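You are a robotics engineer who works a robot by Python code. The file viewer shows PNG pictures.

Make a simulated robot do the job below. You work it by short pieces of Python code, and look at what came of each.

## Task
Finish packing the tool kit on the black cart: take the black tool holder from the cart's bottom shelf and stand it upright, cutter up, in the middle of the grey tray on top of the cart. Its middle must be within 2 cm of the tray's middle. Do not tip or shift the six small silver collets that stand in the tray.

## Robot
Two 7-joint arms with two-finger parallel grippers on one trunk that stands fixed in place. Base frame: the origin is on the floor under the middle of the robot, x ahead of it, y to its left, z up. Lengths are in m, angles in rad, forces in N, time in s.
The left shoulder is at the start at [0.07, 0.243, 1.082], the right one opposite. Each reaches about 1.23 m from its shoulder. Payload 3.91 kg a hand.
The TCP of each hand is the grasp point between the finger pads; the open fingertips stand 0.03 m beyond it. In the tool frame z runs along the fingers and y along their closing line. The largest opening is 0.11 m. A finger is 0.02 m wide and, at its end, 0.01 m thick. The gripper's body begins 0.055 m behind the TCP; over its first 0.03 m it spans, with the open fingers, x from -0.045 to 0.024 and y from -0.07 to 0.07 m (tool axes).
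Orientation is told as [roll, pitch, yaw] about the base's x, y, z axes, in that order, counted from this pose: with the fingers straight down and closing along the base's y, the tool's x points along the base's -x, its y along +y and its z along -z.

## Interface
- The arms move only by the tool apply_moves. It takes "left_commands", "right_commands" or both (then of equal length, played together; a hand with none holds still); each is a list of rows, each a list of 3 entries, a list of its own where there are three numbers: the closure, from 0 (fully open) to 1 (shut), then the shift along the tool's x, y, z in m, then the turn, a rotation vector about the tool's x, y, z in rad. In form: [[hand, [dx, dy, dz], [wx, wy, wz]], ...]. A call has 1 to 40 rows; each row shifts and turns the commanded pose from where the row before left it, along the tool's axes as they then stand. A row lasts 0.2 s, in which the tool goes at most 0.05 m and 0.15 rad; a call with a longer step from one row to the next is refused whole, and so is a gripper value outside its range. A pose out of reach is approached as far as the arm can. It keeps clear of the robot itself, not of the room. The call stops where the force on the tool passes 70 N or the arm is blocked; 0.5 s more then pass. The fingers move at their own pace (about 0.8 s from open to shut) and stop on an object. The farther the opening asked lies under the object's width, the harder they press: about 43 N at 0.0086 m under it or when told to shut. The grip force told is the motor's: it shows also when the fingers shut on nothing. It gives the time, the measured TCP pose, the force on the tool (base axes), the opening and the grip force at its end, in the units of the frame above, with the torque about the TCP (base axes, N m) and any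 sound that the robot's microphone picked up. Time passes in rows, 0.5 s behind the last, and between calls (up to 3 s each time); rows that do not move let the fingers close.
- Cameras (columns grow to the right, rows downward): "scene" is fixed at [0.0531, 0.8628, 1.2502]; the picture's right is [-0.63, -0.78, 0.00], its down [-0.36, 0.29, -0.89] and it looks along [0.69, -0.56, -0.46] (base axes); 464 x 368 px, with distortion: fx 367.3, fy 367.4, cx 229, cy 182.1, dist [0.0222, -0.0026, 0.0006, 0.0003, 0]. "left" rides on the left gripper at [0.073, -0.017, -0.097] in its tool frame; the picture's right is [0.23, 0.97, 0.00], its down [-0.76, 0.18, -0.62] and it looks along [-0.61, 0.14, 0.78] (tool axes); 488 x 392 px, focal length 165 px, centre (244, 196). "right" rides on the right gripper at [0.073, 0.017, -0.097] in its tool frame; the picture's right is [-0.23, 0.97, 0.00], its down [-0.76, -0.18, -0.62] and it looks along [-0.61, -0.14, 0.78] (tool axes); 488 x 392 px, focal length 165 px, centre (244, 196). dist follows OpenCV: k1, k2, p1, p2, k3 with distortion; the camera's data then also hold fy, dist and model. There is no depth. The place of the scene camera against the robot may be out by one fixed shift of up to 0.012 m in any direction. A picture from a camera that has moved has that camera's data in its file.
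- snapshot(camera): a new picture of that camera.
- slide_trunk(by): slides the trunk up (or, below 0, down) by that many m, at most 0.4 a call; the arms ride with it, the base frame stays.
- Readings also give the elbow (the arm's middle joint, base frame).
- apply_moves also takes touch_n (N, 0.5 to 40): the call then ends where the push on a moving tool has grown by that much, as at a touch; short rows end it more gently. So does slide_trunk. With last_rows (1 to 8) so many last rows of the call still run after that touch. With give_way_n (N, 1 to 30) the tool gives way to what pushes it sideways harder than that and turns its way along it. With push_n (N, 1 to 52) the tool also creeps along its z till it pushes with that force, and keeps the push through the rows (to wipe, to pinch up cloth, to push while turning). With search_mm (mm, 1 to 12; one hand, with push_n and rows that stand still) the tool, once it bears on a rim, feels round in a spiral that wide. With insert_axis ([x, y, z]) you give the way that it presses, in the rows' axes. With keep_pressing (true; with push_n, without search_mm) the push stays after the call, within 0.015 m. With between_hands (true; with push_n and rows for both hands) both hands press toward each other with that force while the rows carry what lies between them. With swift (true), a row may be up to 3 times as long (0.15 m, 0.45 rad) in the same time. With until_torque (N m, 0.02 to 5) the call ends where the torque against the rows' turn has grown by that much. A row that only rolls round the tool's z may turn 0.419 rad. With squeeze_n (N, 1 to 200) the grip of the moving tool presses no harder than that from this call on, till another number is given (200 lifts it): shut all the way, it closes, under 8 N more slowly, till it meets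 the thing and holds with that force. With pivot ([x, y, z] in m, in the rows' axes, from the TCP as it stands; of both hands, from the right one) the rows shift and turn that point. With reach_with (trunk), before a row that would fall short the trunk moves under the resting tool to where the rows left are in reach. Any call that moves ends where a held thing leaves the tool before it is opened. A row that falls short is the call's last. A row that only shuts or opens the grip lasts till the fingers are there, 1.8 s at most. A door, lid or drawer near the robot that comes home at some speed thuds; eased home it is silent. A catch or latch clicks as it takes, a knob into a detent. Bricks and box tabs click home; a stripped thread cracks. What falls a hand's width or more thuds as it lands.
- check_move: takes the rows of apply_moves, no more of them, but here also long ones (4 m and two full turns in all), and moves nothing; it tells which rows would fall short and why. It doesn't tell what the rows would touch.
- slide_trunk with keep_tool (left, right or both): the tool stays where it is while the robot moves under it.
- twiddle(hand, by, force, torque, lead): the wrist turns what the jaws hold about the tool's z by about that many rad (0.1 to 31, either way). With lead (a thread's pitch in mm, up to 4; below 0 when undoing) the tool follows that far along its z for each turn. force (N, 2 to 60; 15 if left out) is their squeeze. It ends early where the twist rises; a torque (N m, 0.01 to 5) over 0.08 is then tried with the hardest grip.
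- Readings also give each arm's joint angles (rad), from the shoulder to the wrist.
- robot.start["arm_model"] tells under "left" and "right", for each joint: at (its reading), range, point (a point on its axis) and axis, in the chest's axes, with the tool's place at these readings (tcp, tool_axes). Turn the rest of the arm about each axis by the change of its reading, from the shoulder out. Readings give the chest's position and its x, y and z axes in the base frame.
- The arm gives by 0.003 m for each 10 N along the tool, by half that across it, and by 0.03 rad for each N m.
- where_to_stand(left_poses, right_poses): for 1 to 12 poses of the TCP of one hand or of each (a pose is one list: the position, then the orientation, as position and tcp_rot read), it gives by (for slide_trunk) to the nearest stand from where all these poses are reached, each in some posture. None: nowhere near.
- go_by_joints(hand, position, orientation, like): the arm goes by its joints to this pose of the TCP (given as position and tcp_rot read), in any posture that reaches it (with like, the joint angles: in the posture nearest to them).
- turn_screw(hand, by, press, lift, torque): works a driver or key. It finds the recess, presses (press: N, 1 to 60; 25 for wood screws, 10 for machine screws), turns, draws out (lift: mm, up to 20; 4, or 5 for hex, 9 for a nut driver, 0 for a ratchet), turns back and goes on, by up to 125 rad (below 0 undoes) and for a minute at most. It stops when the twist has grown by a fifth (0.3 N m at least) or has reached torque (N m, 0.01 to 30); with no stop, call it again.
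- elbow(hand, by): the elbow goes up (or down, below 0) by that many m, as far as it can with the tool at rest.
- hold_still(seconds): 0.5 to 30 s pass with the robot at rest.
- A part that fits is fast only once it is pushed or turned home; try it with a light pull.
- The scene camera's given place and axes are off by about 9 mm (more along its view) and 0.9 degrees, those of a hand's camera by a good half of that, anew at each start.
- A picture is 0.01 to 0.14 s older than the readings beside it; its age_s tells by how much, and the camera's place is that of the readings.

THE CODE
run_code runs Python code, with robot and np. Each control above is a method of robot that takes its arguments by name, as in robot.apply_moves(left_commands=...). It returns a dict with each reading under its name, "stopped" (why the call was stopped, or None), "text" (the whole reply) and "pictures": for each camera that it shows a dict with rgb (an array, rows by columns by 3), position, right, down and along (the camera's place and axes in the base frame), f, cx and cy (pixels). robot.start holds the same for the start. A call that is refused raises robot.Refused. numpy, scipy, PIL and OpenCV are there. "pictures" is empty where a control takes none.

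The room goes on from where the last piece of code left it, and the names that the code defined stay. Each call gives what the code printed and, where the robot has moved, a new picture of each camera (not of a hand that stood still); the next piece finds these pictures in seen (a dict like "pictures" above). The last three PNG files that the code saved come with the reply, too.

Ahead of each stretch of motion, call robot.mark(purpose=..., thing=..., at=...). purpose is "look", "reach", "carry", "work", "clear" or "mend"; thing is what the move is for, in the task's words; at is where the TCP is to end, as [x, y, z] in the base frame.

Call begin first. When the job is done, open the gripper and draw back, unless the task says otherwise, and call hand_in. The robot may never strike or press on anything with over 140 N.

Request:
begin()

```text
The code runs in /workdir/runs/start0.
t: 0.0
left_position: [0.464, 0.5859, 1.1778]
left_tcp_rot: [0.001, -0.001, 0.0]
left_force: [-1.4, 0.6, 0.4]
left_torque: [0.04, 0.0, -0.01]
left_finger_gap: 0.1101
left_grip_force: 0.0
left_joint angles: [0.524, 2.054, -0.215, 2.086, 2.103, -1.651, 0.36]
left_elbow: [-0.0224, 0.724, 1.3087]
right_position: [0.641, 0.0261, 1.1392]
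right_tcp_rot: [-0.001, 0.002, -0.001]
right_force: [0.4, -0.7, 0.0]
right_torque: [0.0, 0.0, 0.01]
right_finger_gap: 0.1099
right_grip_force: 0.0
right_joint angles: [1.607, 0.407, -1.114, 1.89, -1.382, 2.004, -1.609]
right_elbow: [0.5819, -0.4271, 1.1176]
trunk travel left (down, up): [-0.527, 0.413]
chest position: [0.0075, 0.0034, 1.0804]
chest axes: [[1.0, -0.0002, -0.0068], [0.0002, 1.0, -0.0035], [0.0068, 0.0035, 1.0]]
at 0 s; pictures: scene, right, left
```

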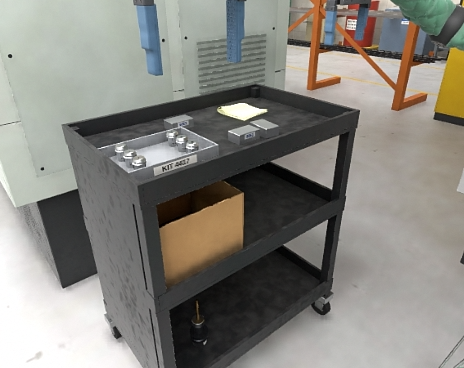

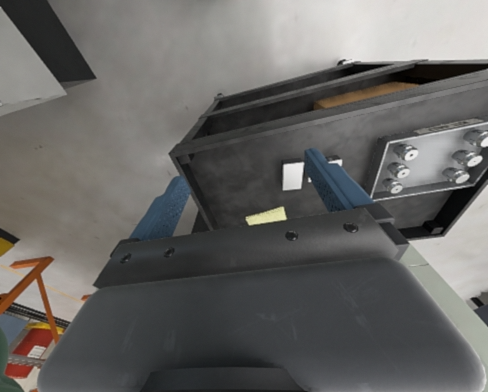

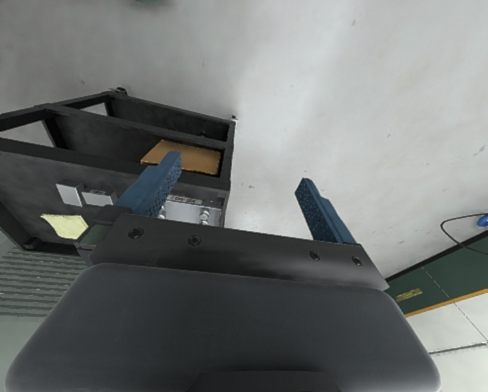

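```python
import cv2, json
from PIL import Image
S=robot.start
print(S.keys())
for k,v in S['pictures'].items():
    print(k,{a:(b if a!='rgb' else b.shape) for a,b in v.items()})
print(json.dumps(S['arm_model'],default=lambda x:np.array(x).tolist()))
def sv(img,name,sc=3,box=None):
    if box: img=img[box[1]:box[3],box[0]:box[2]]
    Image.fromarray(np.array(img,dtype=np.uint8)).resize((int(img.shape[1]*sc),int(img.shape[0]*sc)),Image.BICUBIC).save(name)
sv(S['pictures']['scene']['rgb'],'a.png',3)
sv(S['pictures']['right']['rgb'],'b.png',3)
sv(S['pictures']['left']['rgb'],'c.png',3)
```

```text
dict_keys(['stopped', 'text', 't', 'left_position', 'left_tcp_rot', 'left_force', 'left_torque', 'left_finger_gap', 'left_grip_force', 'left_joint angles', 'left_elbow', 'right_position', 'right_tcp_rot', 'right_force', 'right_torque', 'right_finger_gap', 'right_grip_force', 'right_joint angles', 'right_elbow', 'trunk travel left (down, up)', 'chest position', 'chest axes', 'pictures', 'arm_model'])
scene {'position': array([0.0531, 0.8628, 1.2502]), 'right': array([-0.6277, -0.7785,  0.    ]), 'down': array([-0.3612,  0.2912, -0.8858]), 'along': array([ 0.6896, -0.556 , -0.464 ]), 'f': 367.3, 'cx': 229.0, 'cy': 182.1, 'fy': 367.4, 'dist': array([ 0.0222, -0.0026,  0.0006,  0.0003,  0.    ]), 'model': 'radial', 'age_s': 0.05, 'rgb': (368, 464, 3)}
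right {'position': array([0.5668, 0.0433, 1.2359]), 'right': array([ 2.270e-01,  9.739e-01, -1.000e-04]), 'down': array([ 0.7618, -0.1774,  0.623 ]), 'along': array([ 0.6067, -0.1415, -0.7822]), 'f': 165.3, 'cx': 244.0, 'cy': 196.0, 'age_s': 0.055, 'rgb': (392, 488, 3)}
left {'position': array([0.3924, 0.5679, 1.2736]), 'right': array([-2.285e-01,  9.735e-01, -2.000e-04]), 'down': array([0.763 , 0.1792, 0.6211]), 'along': array([ 0.6046,  0.1419, -0.7838]), 'f': 165.3, 'cx': 244.0, 'cy': 196.0, 'age_s': 0.046, 'rgb': (392, 488, 3)}
{"left": {"at": [0.52377, 2.05373, -0.21433, 2.08514, 2.10347, -1.65143, 0.35901], "range": [[-1.15192, 2.96706], [-0.40143, 2.56563], [-2.56563, 2.56563], [0.03491, 2.51327], [-2.86234, 2.86234], [-2.00713, 2.00713], [-3.00197, 3.00197]], "point": [[0.0626, 0.152, 0.0017], [0.0626, 0.2387, 0.002], [0.0245, 0.3821, 0.0675], [-0.0297, 0.7205, 0.2326], [0.1288, 0.6949, 0.2663], [0.4453, 0.5761, 0.2971], [0.446, 0.5765, 0.2421]], "axis": [[0.0, -1.0, -0.0035], [0.8625, -0.0018, 0.5061], [0.2351, -0.8842, -0.4036], [0.2545, 0.4568, -0.8524], [-0.9323, 0.35, -0.0908], [-0.3505, -0.9365, -0.0107], [-0.0133, -0.0064, 0.9999]], "slides": [false, false, false, false, false, false, false], "tcp": [0.4478, 0.5773, 0.1071], "tool_axes": [[-0.9999, -0.0008, -0.0133], [-0.0009, 1.0, 0.0064], [0.0133, 0.0064, -0.9999]]}, "right": {"at": [1.60797, 0.40666, -1.113, 1.88967, -1.38248, 2.00311, -1.60972], "range": [[-1.15192, 2.96706], [-0.40143, 2.56563], [-2.56563, 2.56563], [0.03491, 2.51327], [-2.86234, 2.86234], [-2.00713, 2.00713], [-3.00197, 3.00197]], "point": [[0.0626, -0.1597, 0.0006], [0.0626, -0.2463, 0.0003], [0.2115, -0.3105, 0.0066], [0.5713, -0.4298, 0.0385], [0.6124, -0.2896, 0.113], [0.6227, 0.0175, 0.2572], [0.6234, 0.0178, 0.2022]], "axis": [[0.0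, -1.0, -0.0035], [0.044, 0.0035, -0.999], [0.9176, -0.3957, 0.039], [-0.2141, -0.4091, 0.887], [0.0306, 0.9048, 0.4247], [-0.9992, 0.0394, -0.012], [0.0122, 0.0058, -0.9999]], "slides": [false, false, false, false, false, false, false], "tcp": [0.6251, 0.0186, 0.0672], "tool_axes": [[-0.9999, 0.0004, -0.0122], [0.0003, 1.0, 0.0058], [0.0122, 0.0058, -0.9999]]}}
at 0 s; pictures: a.png, b.png, c.png
```

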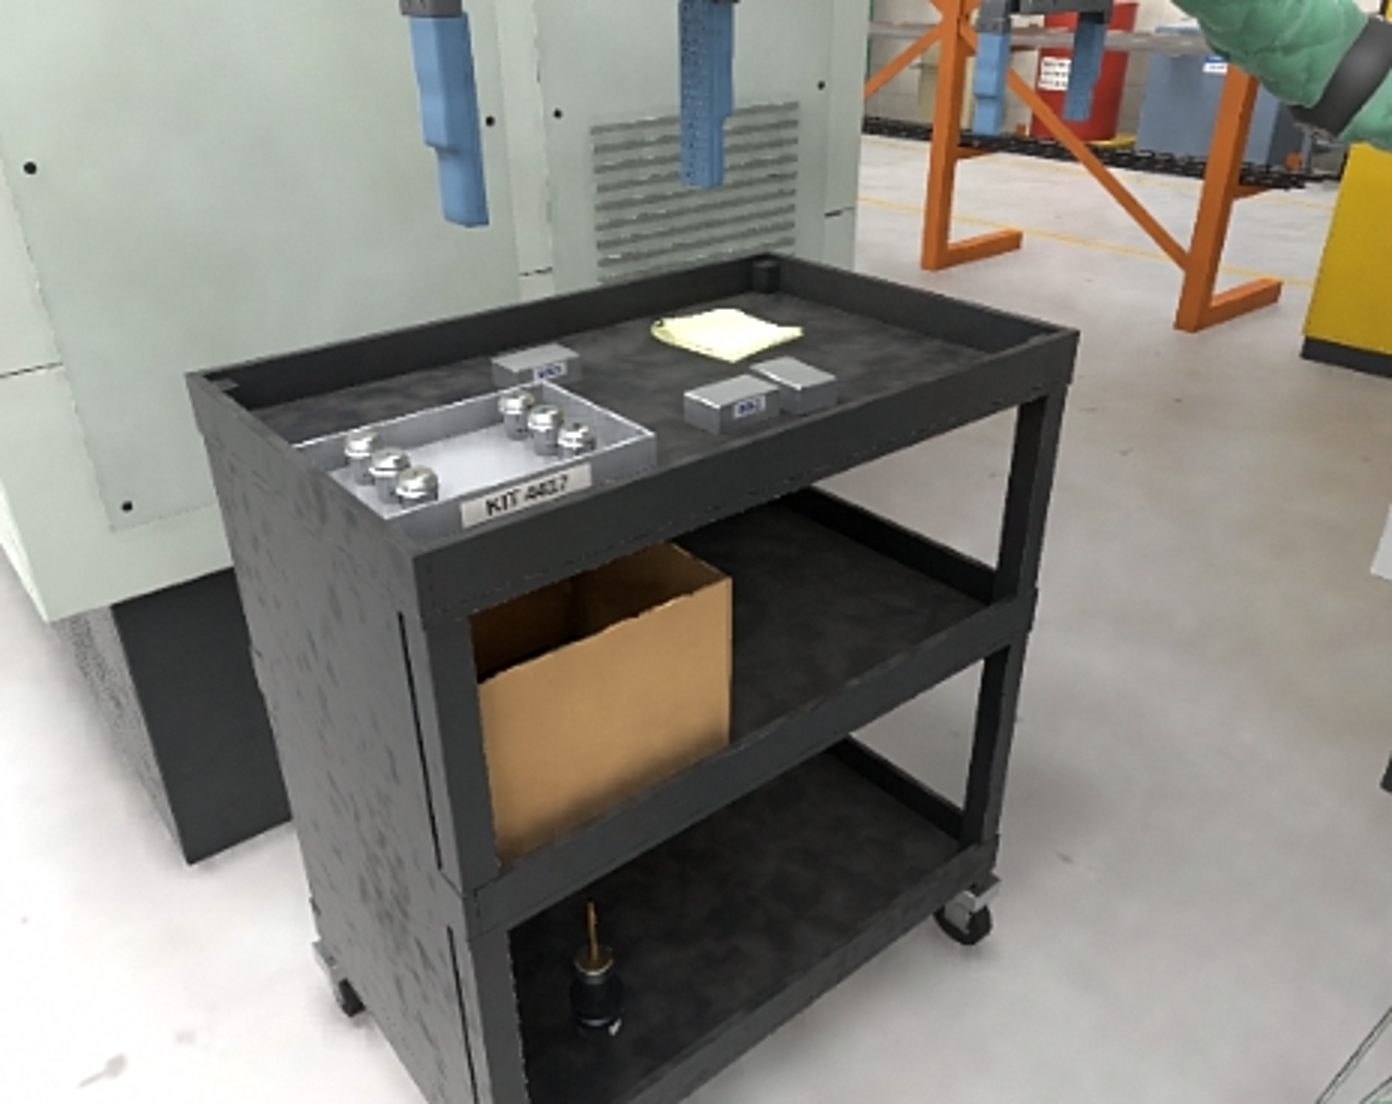

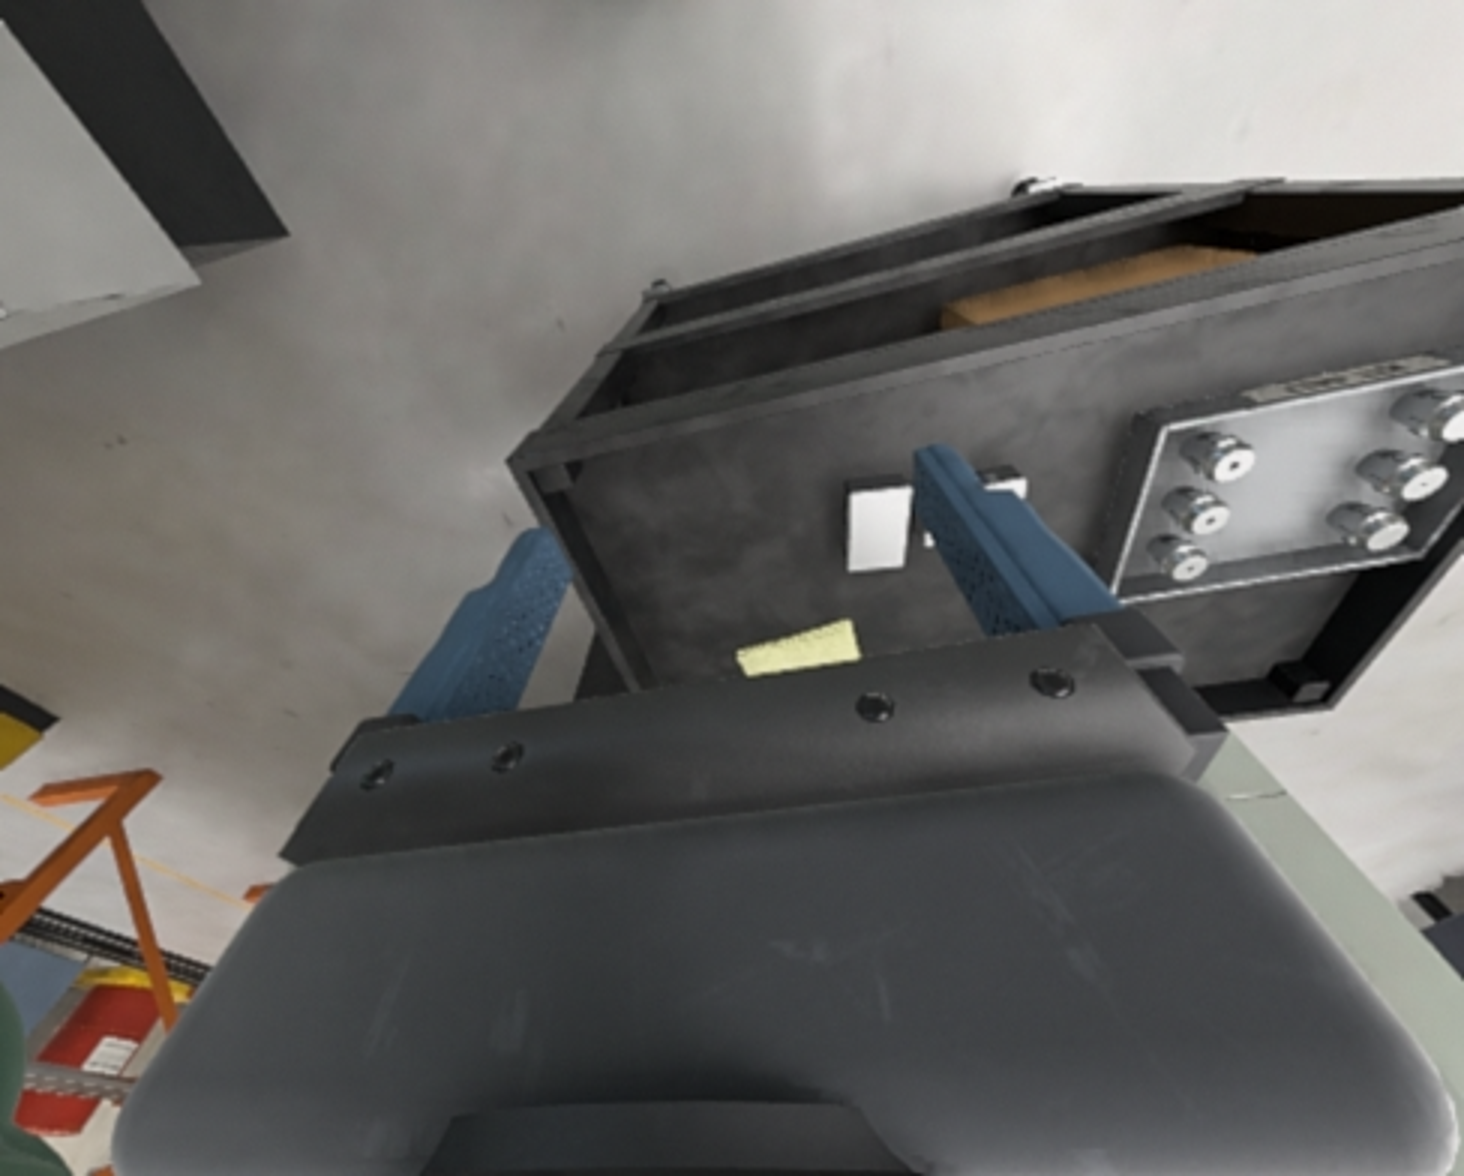

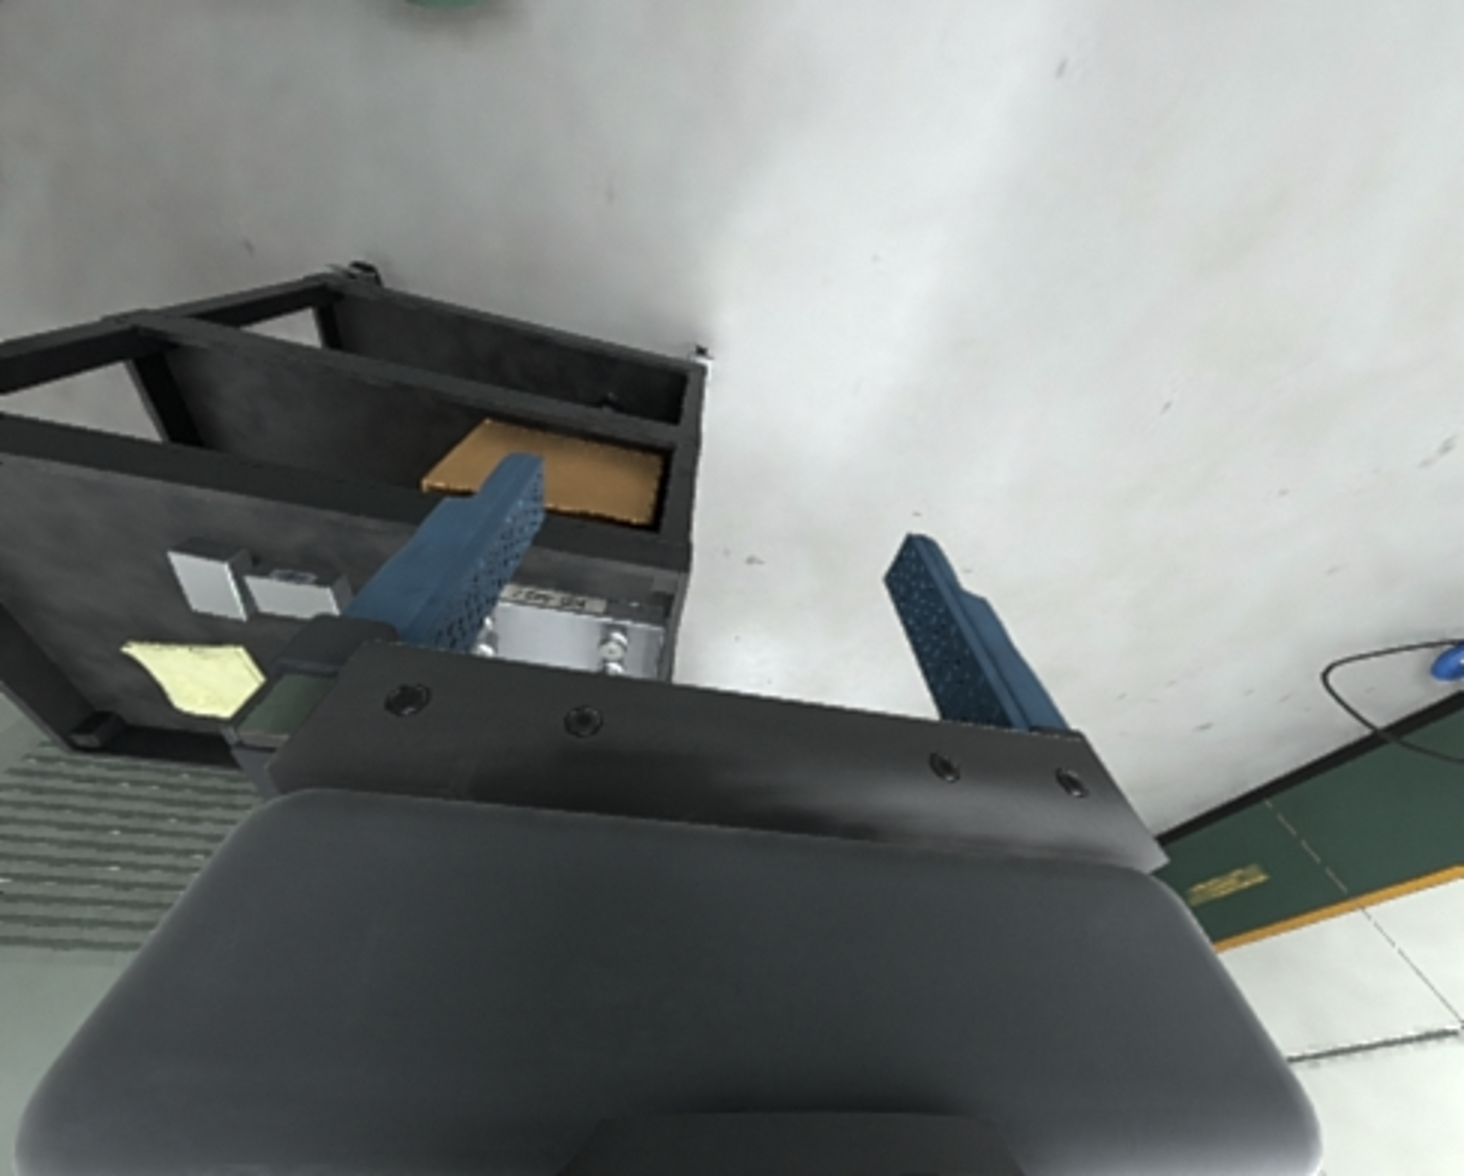

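```python
def avg(cam,n=6):
    ims=[];
    for i in range(n):
        r=robot.snapshot(camera=cam); p=r['pictures'][cam]; ims.append(p['rgb'].astype(float))
    p=dict(p); p['rgb']=np.mean(ims,0); 
    return p
P0={c:avg(c) for c in ['scene','left','right']}
def gam(im,g=0.55): return 255*(np.clip(im,0,255)/255)**g
def grid(img,name,sc,box,step=10,g=1.0):
    im=gam(img,g)[box[1]:box[3],box[0]:box[2]]
    im=cv2.resize(im.astype(np.float32),None,fx=sc,fy=sc,interpolation=cv2.INTER_CUBIC).clip(0,255).astype(np.uint8).copy()
    for x in range((box[0]//step+1)*step,box[2],step):
        X=int((x-box[0]+0.5)*sc); cv2.line(im,(X,0),(X,8),(255,0,0),1); cv2.putText(im,str(x),(X-10,20),0,0.35,(255,0,0))
        for y in range((box[1]//step+1)*step,box[3],step):
            Y=int((y-box[1]+0.5)*sc); cv2.circle(im,(X,Y),1,(255,0,0),-1)
    for y in range((box[1]//step+1)*step,box[3],step):
        Y=int((y-box[1]+0.5)*sc); cv2.putText(im,str(y),(0,Y+4),0,0.35,(255,0,0))
    Image.fromarray(im).save(name)
grid(P0['scene']['rgb'],'a.png',8,(85,110,235,200))
grid(P0['scene']['rgb'],'b.png',10,(140,270,260,368),g=0.5)
grid(P0['right']['rgb'],'c.png',8,(350,100,488,245))
print(robot.snapshot(camera='scene')['text'])
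```

```text
taken
at 0 s; pictures: a.png, b.png, c.png
```

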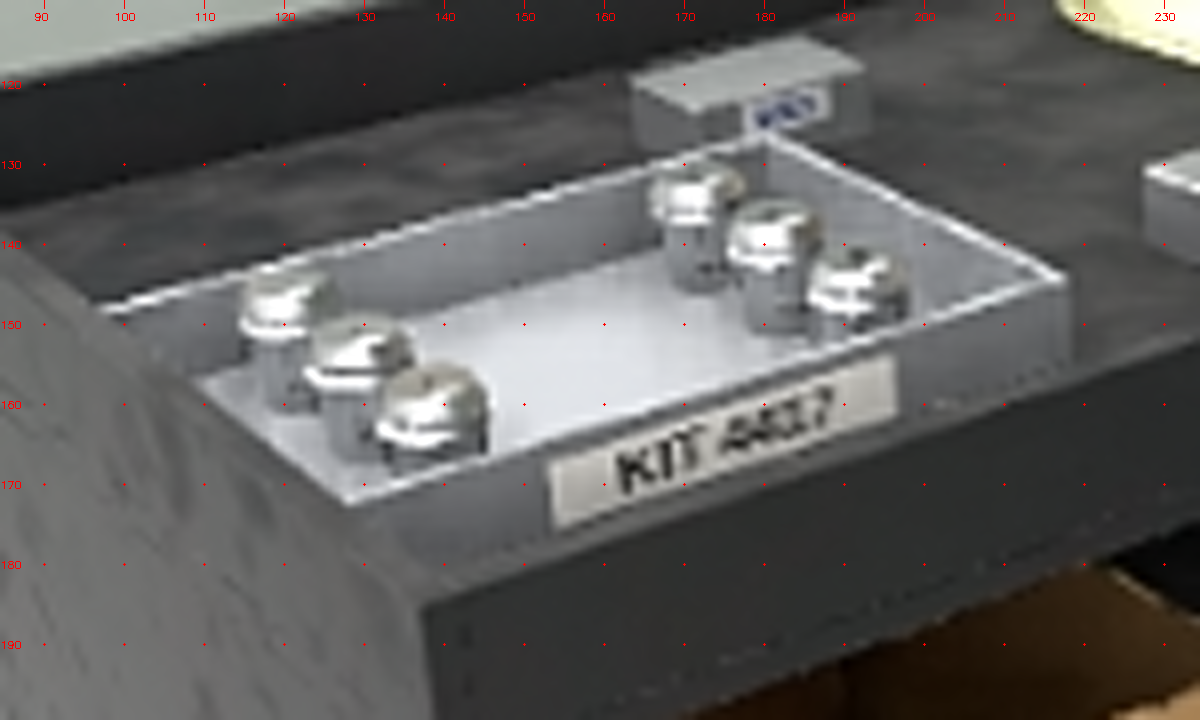

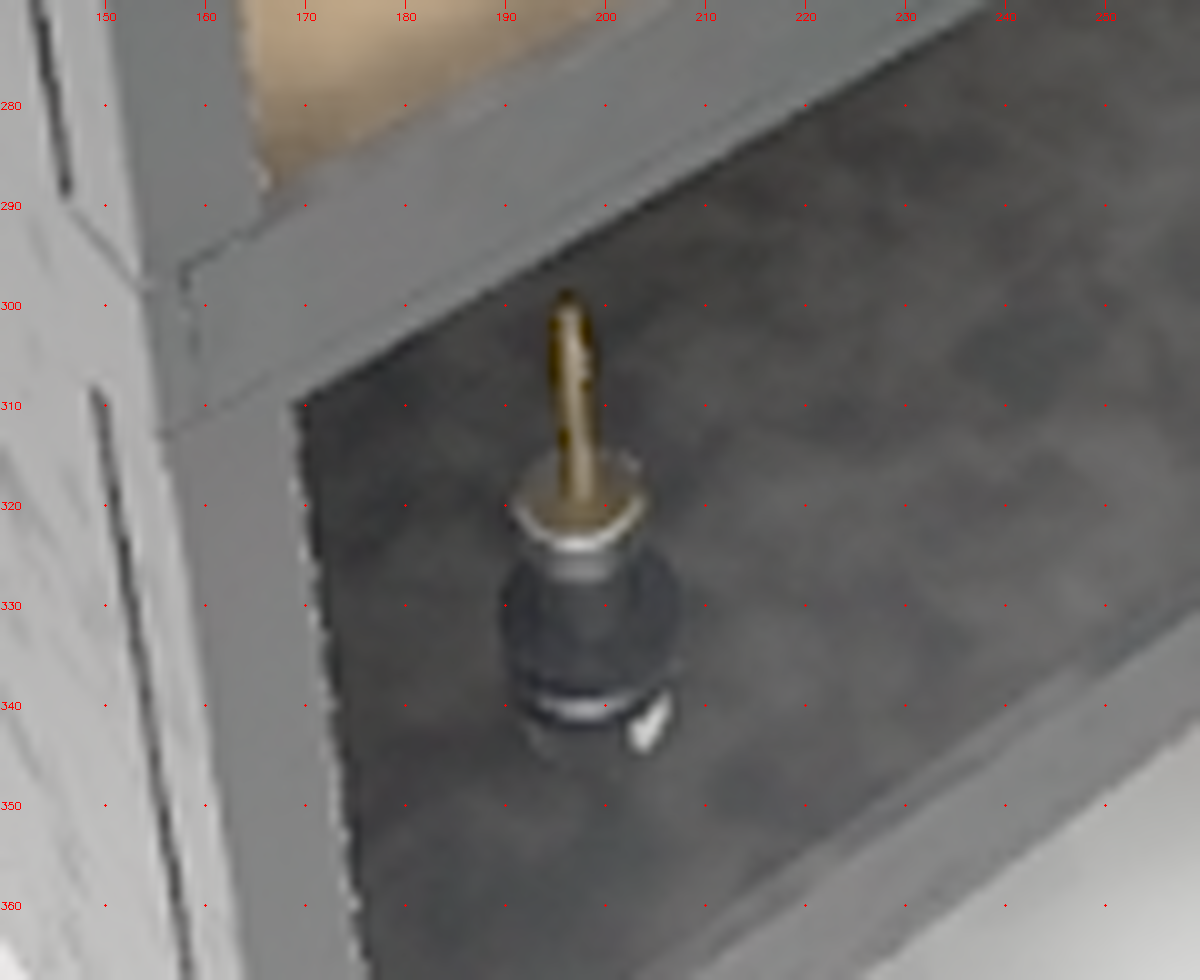

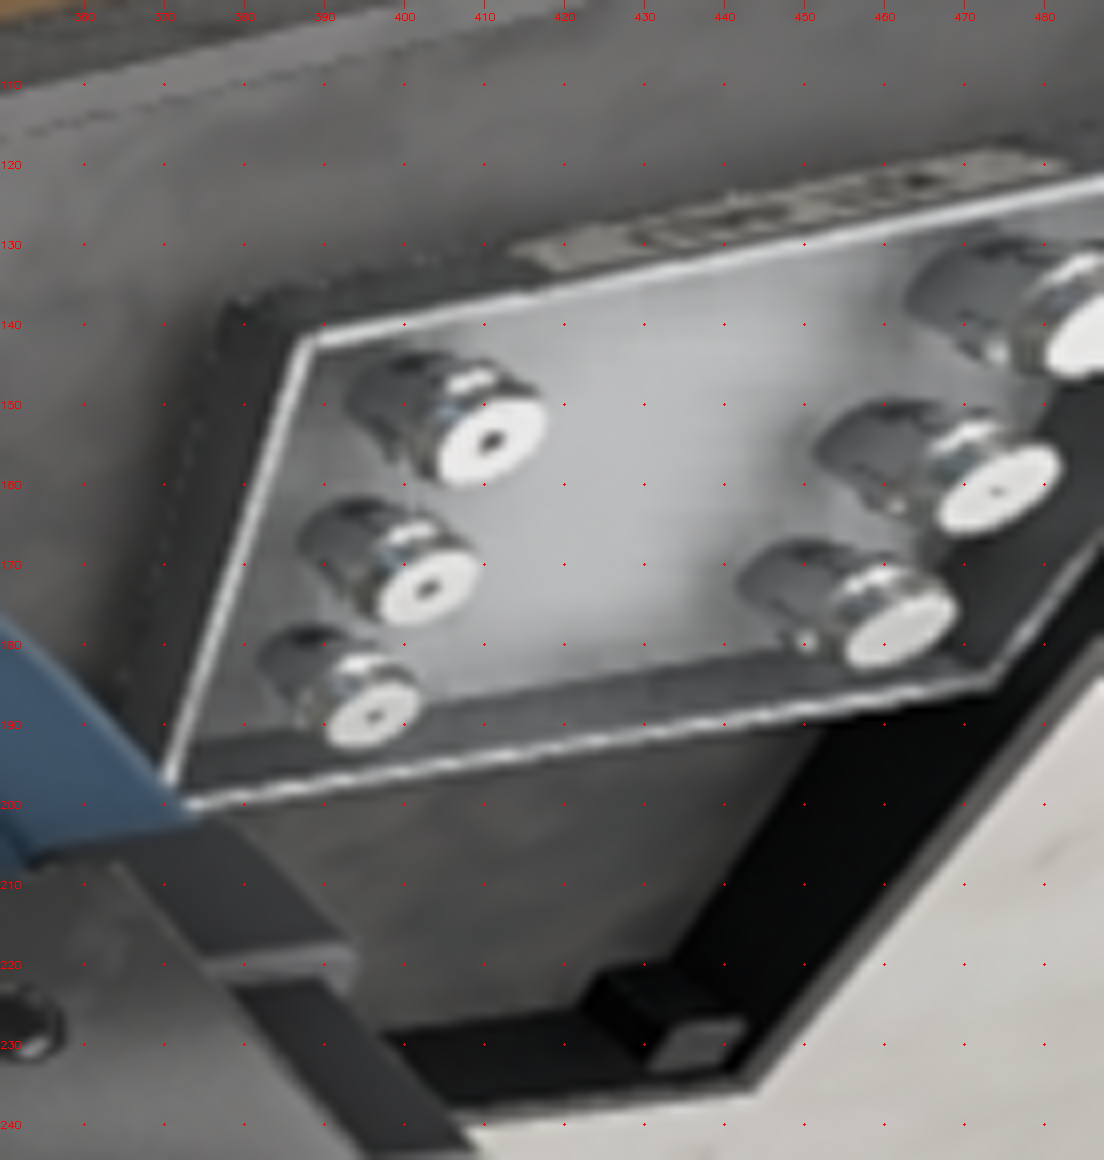

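```python
grid(P0['left']['rgb'],'a.png',6,(0,75,250,265),g=0.55)
grid(P0['scene']['rgb'],'b.png',4,(50,70,375,368),g=0.55,step=20)
grid(P0['right']['rgb'],'c.png',4.5,(160,45,488,245),g=0.55,step=20)
```

```text
at 0 s; pictures: a.png, b.png, c.png
```

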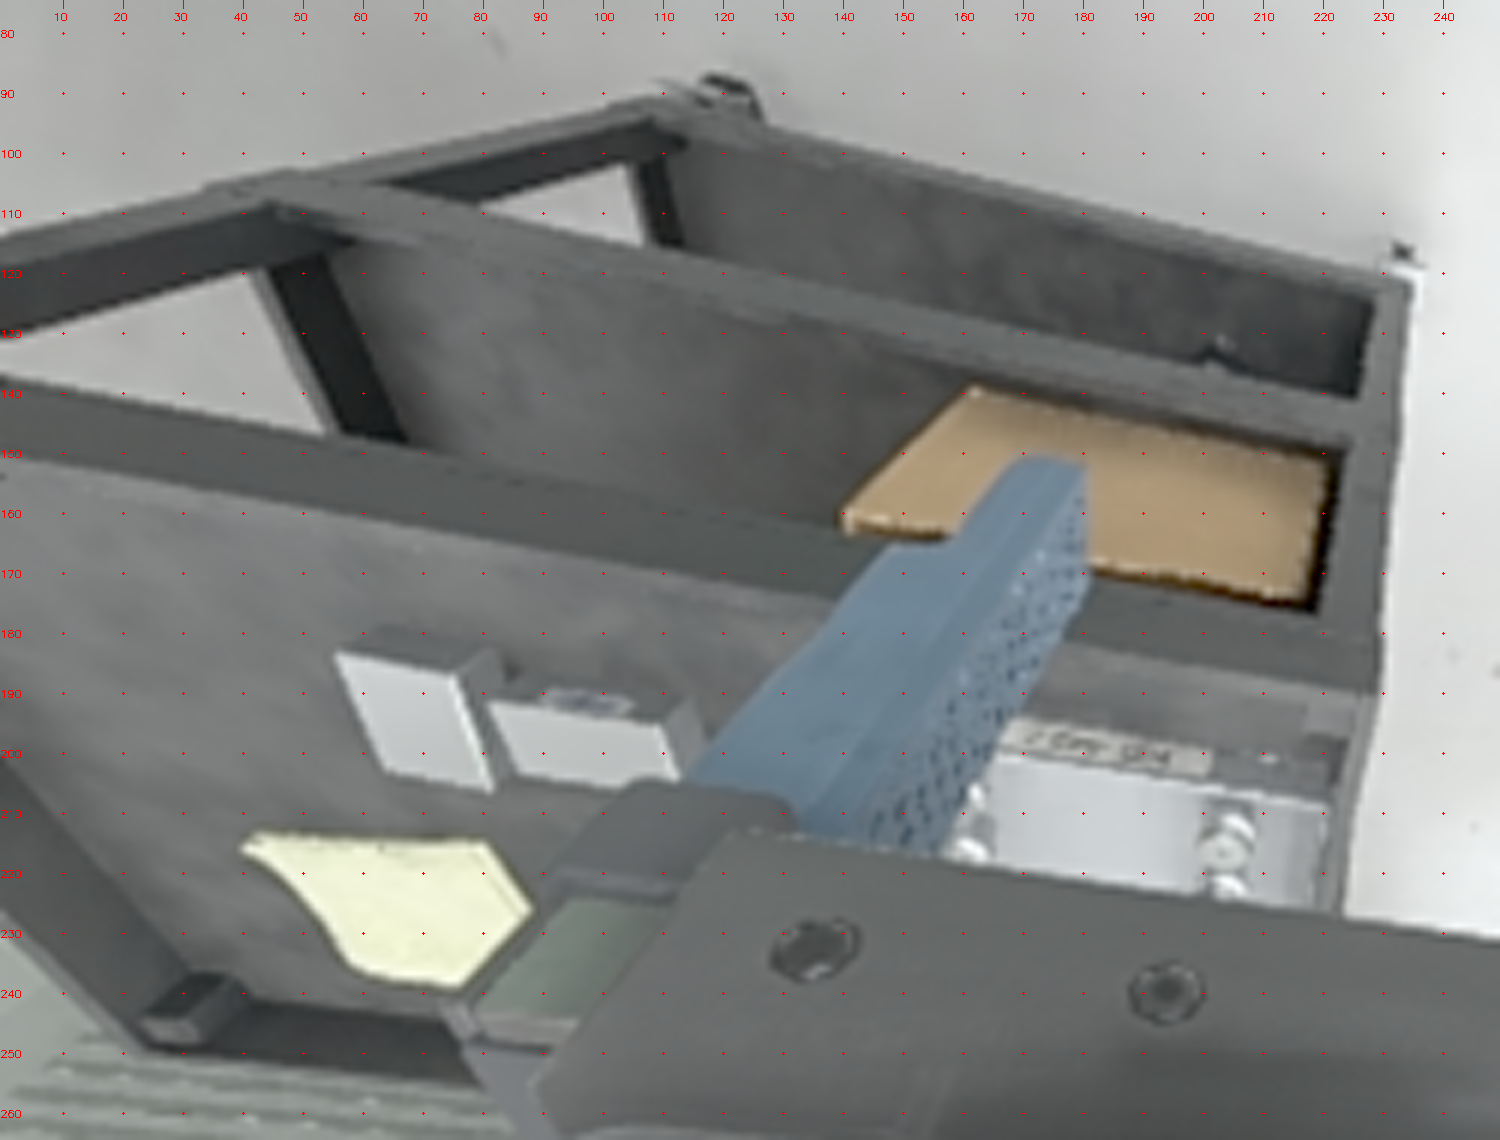

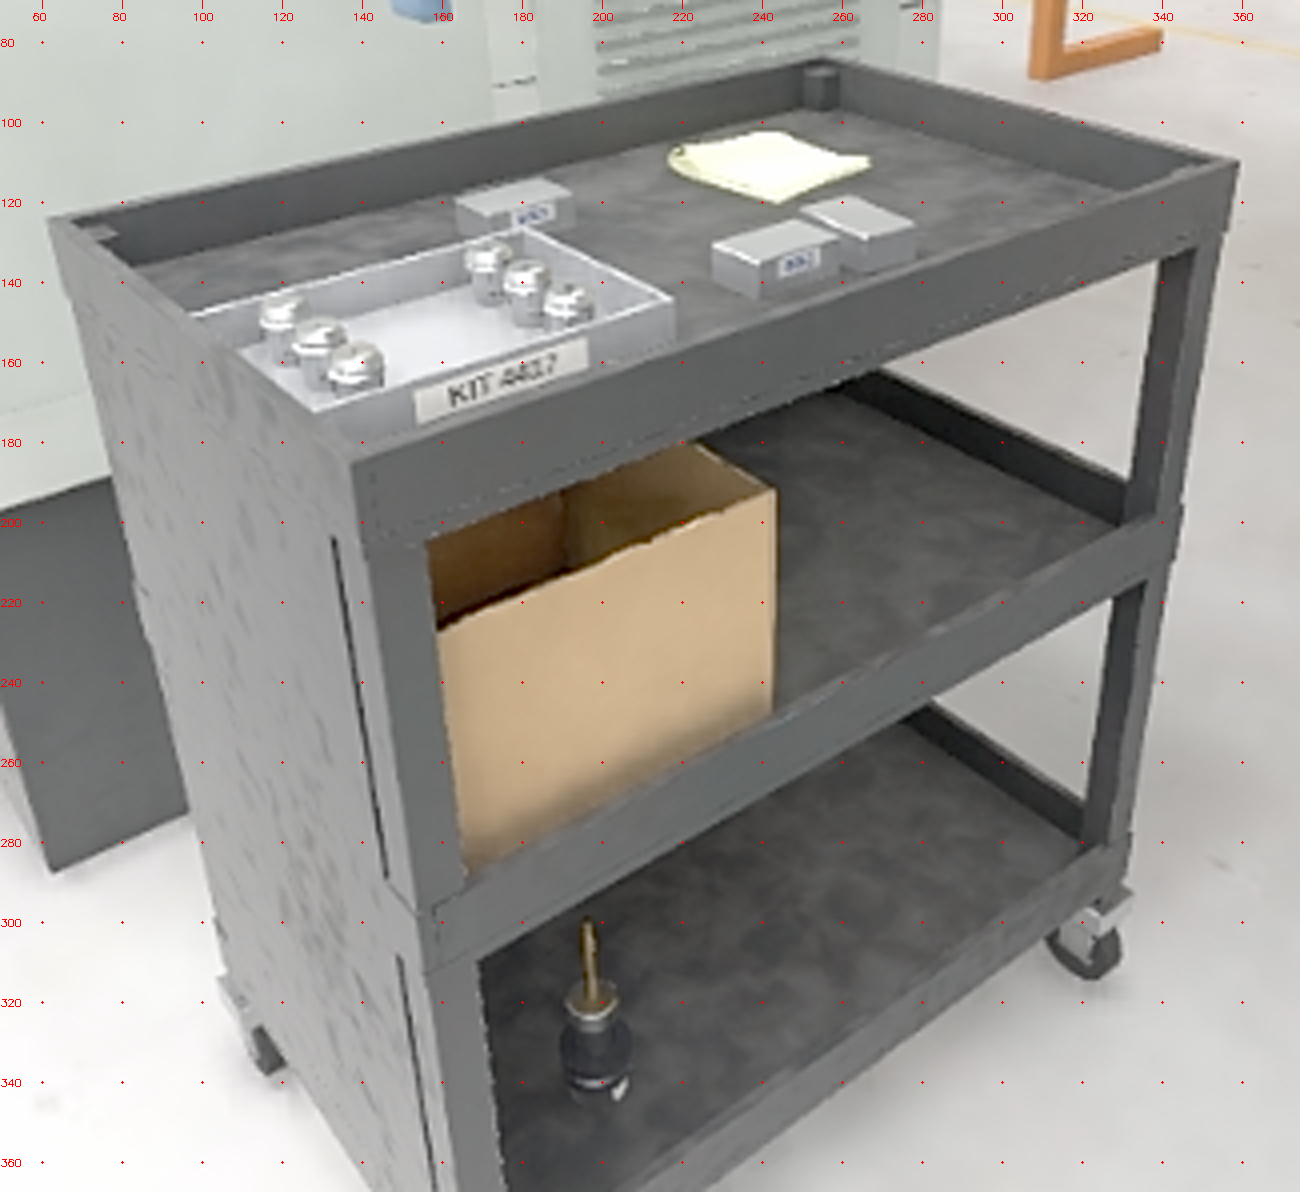

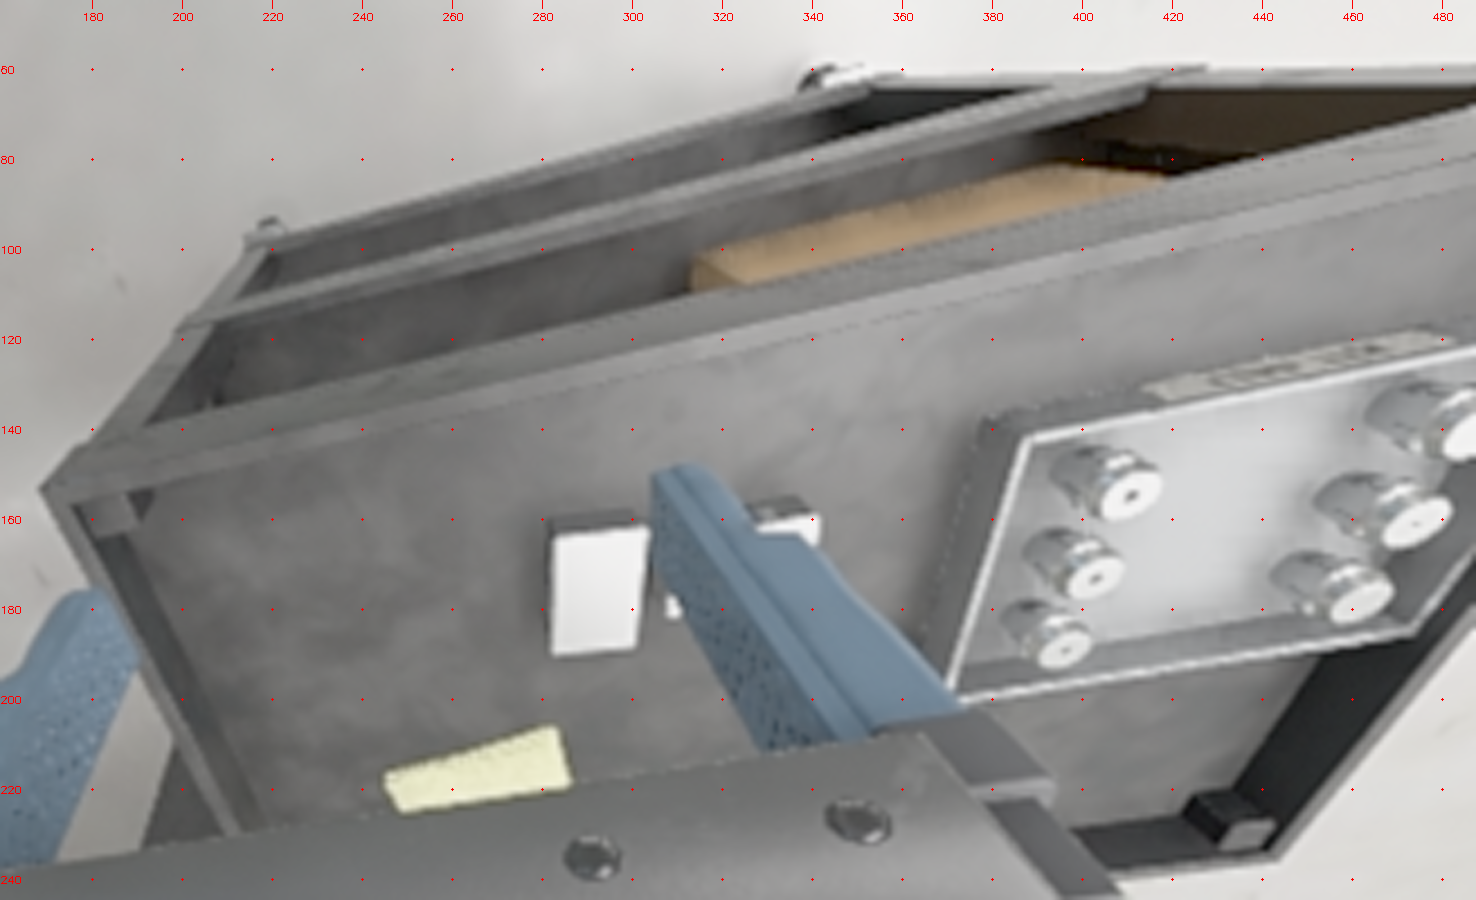

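```python
from scipy.spatial.transform import Rotation as Rot
from scipy.optimize import least_squares
def camR(p): 
    M=np.array([p['right'],p['down'],p['along']]).T
    u,s,vt=np.linalg.svd(M); return u@vt
def adj(p,d):
    q=dict(p); R=camR(p)
    q['position']=np.array(p['position'])+R@d[:3]
    R=R@Rot.from_rotvec(d[3:6]).as_matrix()
    q['right'],q['down'],q['along']=R.T
    return q
def proj(p,X):
    X=np.atleast_2d(X); c=(X-p['position'])@camR(p)
    x=c[:,0]/c[:,2]; y=c[:,1]/c[:,2]
    if 'dist' in p:
        k1,k2,p1,p2,k3=p['dist']; r2=x*x+y*y; g=1+k1*r2+k2*r2**2+k3*r2**3
        x,y=x*g+2*p1*x*y+p2*(r2+2*x*x), y*g+p1*(r2+2*y*y)+2*p2*x*y
    return np.c_[p['cx']+p['f']*x,p['cy']+p.get('fy',p['f'])*y].squeeze()
def ray(p,uv):
    K=np.array([[p['f'],0,p['cx']],[0,p.get('fy',p['f']),p['cy']],[0,0,1]])
    n=cv2.undistortPoints(np.array([[uv]],float),K,np.array(p.get('dist',np.zeros(5)),float))[0,0]
    d=camR(p)@np.r_[n,1]; return d/np.linalg.norm(d)
def hit(p,uv,val,ax=2):
    d=ray(p,uv); return p['position']+d*(val-p['position'][ax])/d[ax]
def tri(obs):
    A=np.zeros((3,3));b=np.zeros(3)
    for p,uv in obs:
        d=ray(p,uv);M=np.eye(3)-np.outer(d,d);A+=M;b+=M@p['position']
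    return np.linalg.solve(A,b)
O={
'NL':dict(scene=(137.3,185.3),left=(229,190.5)),
'NR':dict(scene=(359.3,110),right=(168.3,153.3)),
'FL':dict(scene=(61.3,124),right=(443.7,235.7)),
'FR':dict(scene=(255,84),left=(23.5,249.5)),
'tNR':dict(scene=(217.3,144.2),right=(387.5,142.3)),
'tFR':dict(scene=(180.5,126.7),right=(369.7,200.3)),
'R1':dict(scene=(191.6,142.3),right=(410.9,154.5)),
'R2':dict(scene=(181.2,135.8),right=(403,173)),
'R3':dict(scene=(171.5,130.5),right=(396.2,189)),
'L1':dict(scene=(138.4,157),left=(203.3,216.3)),
'L2':dict(scene=(129.5,150.7),right=(474.2,160.8)),
'L3':dict(scene=(120.3,144.6),right=(462,178)),
'b1':dict(scene=(278,126),left=(55.3,183),right=(282.5,163.5)),
'b2':dict(scene=(265.5,129),left=(75,187),right=(303.7,161.5)),
'b3':dict(scene=(249.5,121.5),left=(81.7,206.3),right=(300.7,188.3)),
'b4':dict(scene=(262,118.5),left=(63.7,203),right=(282.3,190)),
'l1':dict(scene=(153.3,167.3),right=(483,120.5),left=(201,203.7)),
'l2':dict(scene=(196.3,154.2),right=(419.5,133.5)),
'l3':dict(scene=(196.7,161.3),right=(413,130.3)),
'l4':dict(scene=(153.7,175.5),right=(475,118),left=(201.5,199)),
'mNR':dict(scene=(345.3,196),right=(198.5,117),left=(33.3,105.5)),
'mNL':dict(scene=(154,298.5),right=(427.5,59.5)),
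'box':dict(scene=(243.3,192),left=(139.7,160.3)),
'bNR':dict(scene=(332.5,277),right=(213.5,98.5),left=(101,92)),
}
cams=['scene','left','right']; names=list(O)
X0=np.array([tri([(P0[c],uv) for c,uv in O[n].items()]) for n in names])
def res(v):
    Pc={c:adj(P0[c],v[6*i:6*i+6]) for i,c in enumerate(cams)}
    X=v[18:].reshape(-1,3); r=[]
    for n,x in zip(names,X):
        for c,uv in O[n].items(): r+=list((proj(Pc[c],x)-uv)/0.6)
    for i,s in enumerate([1,.55,.55]):
        r+=list(v[6*i:6*i+3]/(0.006*s))+list(v[6*i+3:6*i+6]/(0.009*s))
    Z=dict(zip(names,X))
    for grp in [['NL','NR','FL','FR'],['R1','R2','R3','L1','L2','L3'],['mNR','mNL'],['b1','b2','b3','b4']]:
        z=np.array([Z[g][2] for g in grp]); r+=list((z-z.mean())/0.001)
    for a,b in [('NR','mNR'),('NR','bNR'),('NL','mNL')]: r+=list((Z[a]-Z[b])[:2]/0.002)
    return np.array(r)
sol=least_squares(res,np.r_[np.zeros(18),X0.ravel()],loss='soft_l1')
np.set_printoptions(precision=4,suppress=True,linewidth=150)
print(sol.x[:18].reshape(3,6),sol.cost)
D={c:sol.x[6*i:6*i+6] for i,c in enumerate(cams)}
PA={c:adj(P0[c],D[c]) for c in cams}
XX=dict(zip(names,sol.x[18:].reshape(-1,3)))
for n,x0 in zip(names,X0): print(n,x0,XX[n],[np.round(proj(PA[c],XX[n])-uv,1) for c,uv in O[n].items()])
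```

```text
[[-0.0009  0.0067  0.0145 -0.0147 -0.0052  0.0087]
 [ 0.0012  0.0006 -0.0011 -0.0006  0.0078  0.011 ]
 [-0.0008  0.0004 -0.0007 -0.0064 -0.0025 -0.0058]] 15.723244315110996
NL [0.6761 0.5932 0.8983] [0.6854 0.5967 0.88  ] [array([ 0.1, -0.2]), array([0.2, 0.1])]
NR [ 0.6655 -0.1395  0.9214] [ 0.6838 -0.1648  0.8804] [array([-0.1, -0.1]), array([-0.1, -0.6])]
FL [1.1586 0.5945 0.8937] [1.1635 0.5989 0.8804] [array([-0.1,  0. ]), array([-0.1, -0.1])]
FR [ 1.0369 -0.0476  0.9484] [ 1.1507 -0.1518  0.8802] [array([ 0.5, -0.2]), array([0.3, 0.1])]
tNR [0.7701 0.3188 0.8867] [0.7757 0.3258 0.8673] [array([0.1, 0. ]), array([0. , 0.1])]
tFR [0.9428 0.3225 0.8863] [0.9523 0.3276 0.8674] [array([-0.1, -0.1]), array([-0. , -0.1])]
R1 [0.8089 0.3736 0.893 ] [0.8137 0.38   0.8767] [array([ 0.1, -0.5]), array([ 0.1, -0. ])]
R2 [0.858  0.3733 0.8951] [0.8643 0.3795 0.8774] [array([0.1, 0.2]), array([0. , 0.1])]
R3 [0.9074 0.3735 0.8956] [0.9149 0.3794 0.8775] [array([0. , 0.3]), array([-0. ,  0.1])]
L1 [0.7929 0.5313 0.903 ] [0.814  0.5302 0.8773] [array([0.1, 0.1]), array([0. , 0.2])]
L2 [0.8605 0.5238 0.8915] [0.8634 0.5298 0.8774] [array([-0.1, -0.1]), array([-0.1, -0.1])]
L3 [0.9099 0.5251 0.8914] [0.9136 0.5306 0.8773] [array([0.1, 0.1]), array([0.1, 0.1])]
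b1 [0.7724 0.0951 0.8831] [0.7822 0.0921 0.8609] [array([ 0.6, -0. ]), array([-0.1, -0.2]), array([0.6, 0.6])]
b2 [0.7767 0.1438 0.8831] [0.7862 0.1425 0.8614] [array([-0.1,  0.3]), array([-0.1,  0. ]), array([-0.,  0.])]
b3 [0.8556 0.1357 0.8833] [0.868  0.1336 0.8614] [array([-0.5,  0.1]), array([-0.2,  0. ]), array([-0.2, -0.2])]
b4 [0.8503 0.0877 0.8846] [0.8638 0.0832 0.8613] [array([-0.1, -0. ]), array([-0. , -0.1]), array([-0.,  0.])]
l1 [0.7698 0.5102 0.8727] [0.7739 0.515  0.8596] [array([0. , 0.5]), array([0.2, 0.3]), array([-0.4, -0.1])]
l2 [0.7694 0.3871 0.8771] [0.7735 0.3944 0.8598] [array([-0.1, -0.1]), array([-0.1, -0.1])]
l3 [0.7684 0.3876 0.8582] [0.7727 0.3949 0.8404] [array([-0.1, -0.1]), array([-0. , -0.1])]
l4 [0.7682 0.5104 0.8536] [0.7726 0.5165 0.8407] [array([ 0.2, -0.2]), array([-0.2, -0.3]), array([0.6, 0.7])]
mNR [ 0.6706 -0.1455  0.6105] [ 0.6832 -0.1649  0.5669] [array([-0. , -0.1]), array([-0.2,  0.3]), array([ 0.4, -0.2])]
mNL [0.6824 0.5891 0.5845] [0.6856 0.5966 0.5667] [array([-0.1, -0.1]), array([-0. , -0.2])]
box [0.7211 0.2767 0.7543] [0.7406 0.2661 0.7169] [array([-0.3, -0. ]), array([-0.2, -0.2])]
bNR [ 0.6665 -0.1436  0.2504] [ 0.6823 -0.1646  0.1871] [array([-0.2,  0.1]), array([-0.1,  1. ]), array([-0., -0.])]
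at 0 s; pictures: none, as the robot has not moved
```

```python
sc=PA['scene']
for n,uv in dict(topbot=(141.5,206),midtop=(158,296.3),midbot=(155.7,313.5),midunder=(169,309.7),midunder2=(237,270.5),botrimtop=(205,367),botrimtop2=(259,329.5),botrimfront=(210,367),botbot=(226,367),botbot2=(259,342),post=(177,367),post2=(169,310),topunder=(156,204.5)).items():
    print(n,hit(sc,uv,0.685,0))
print('right side inner floor/rim', hit(sc,(275,250),-0.158,1),hit(sc,(282,244),-0.165,1), hit(sc,(320,279),-0.158,1))
print('mid',hit(sc,(257,167),-0.158,1),hit(sc,(270,161.5),-0.165,1))
print('top',hit(sc,(300,108),-0.158,1))
print('tray base', hit(sc,(218.5,154.5),0.773,0), 'tray floor far', hit(sc,(150,145.5),0.950,0))
for z in [0.13,0.15,0.17,0.19]:
    print(z,hit(sc,(199,340),z))
print('label',tri([(sc,(204.7,342)),(PA['left'],(203,131))]))
print('flange glint',tri([(sc,(197,340.3)),(PA['left'],(202,135))]))
grid(P0['left']['rgb'],'a.png',16,(180,110,245,155),g=0.45,step=5)
grid(P0['scene']['rgb'],'b.png',18,(175,293,225,355),g=0.4,step=5)
```

```text
topbot [0.685  0.5947 0.8297]
midtop [0.685  0.5858 0.567 ]
midbot [0.685  0.5979 0.5168]
midunder [0.685  0.5612 0.5044]
midunder2 [0.685  0.3348 0.505 ]
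botrimtop [0.685  0.4641 0.1901]
botrimtop2 [0.685  0.2359 0.1833]
botrimfront [0.685  0.4456 0.1733]
botbot [0.685  0.3824 0.1161]
botbot2 [0.685  0.2334 0.1178]
post [0.685  0.5576 0.275 ]
post2 [0.685  0.5613 0.5034]
topunder [0.685  0.5618 0.8202]
right side inner floor/rim [ 0.9957 -0.158   0.1326] [ 0.9615 -0.165   0.185 ] [ 0.7334 -0.158   0.1436]
mid [ 1.1344 -0.158   0.5138] [ 1.0623 -0.165   0.5648]
top [ 0.9171 -0.158   0.834 ]
tray base [0.773  0.3249 0.8388] tray floor far [0.95   0.4323 0.8367]
0.13 [0.8179 0.3981 0.13  ]
0.15 [0.8042 0.4064 0.15  ]
0.17 [0.7906 0.4147 0.17  ]
0.19 [0.7769 0.423  0.19  ]
label [0.7814 0.3975 0.155 ]
flange glint [0.8301 0.3908 0.11  ]
at 0 s; pictures: a.png, b.png
```

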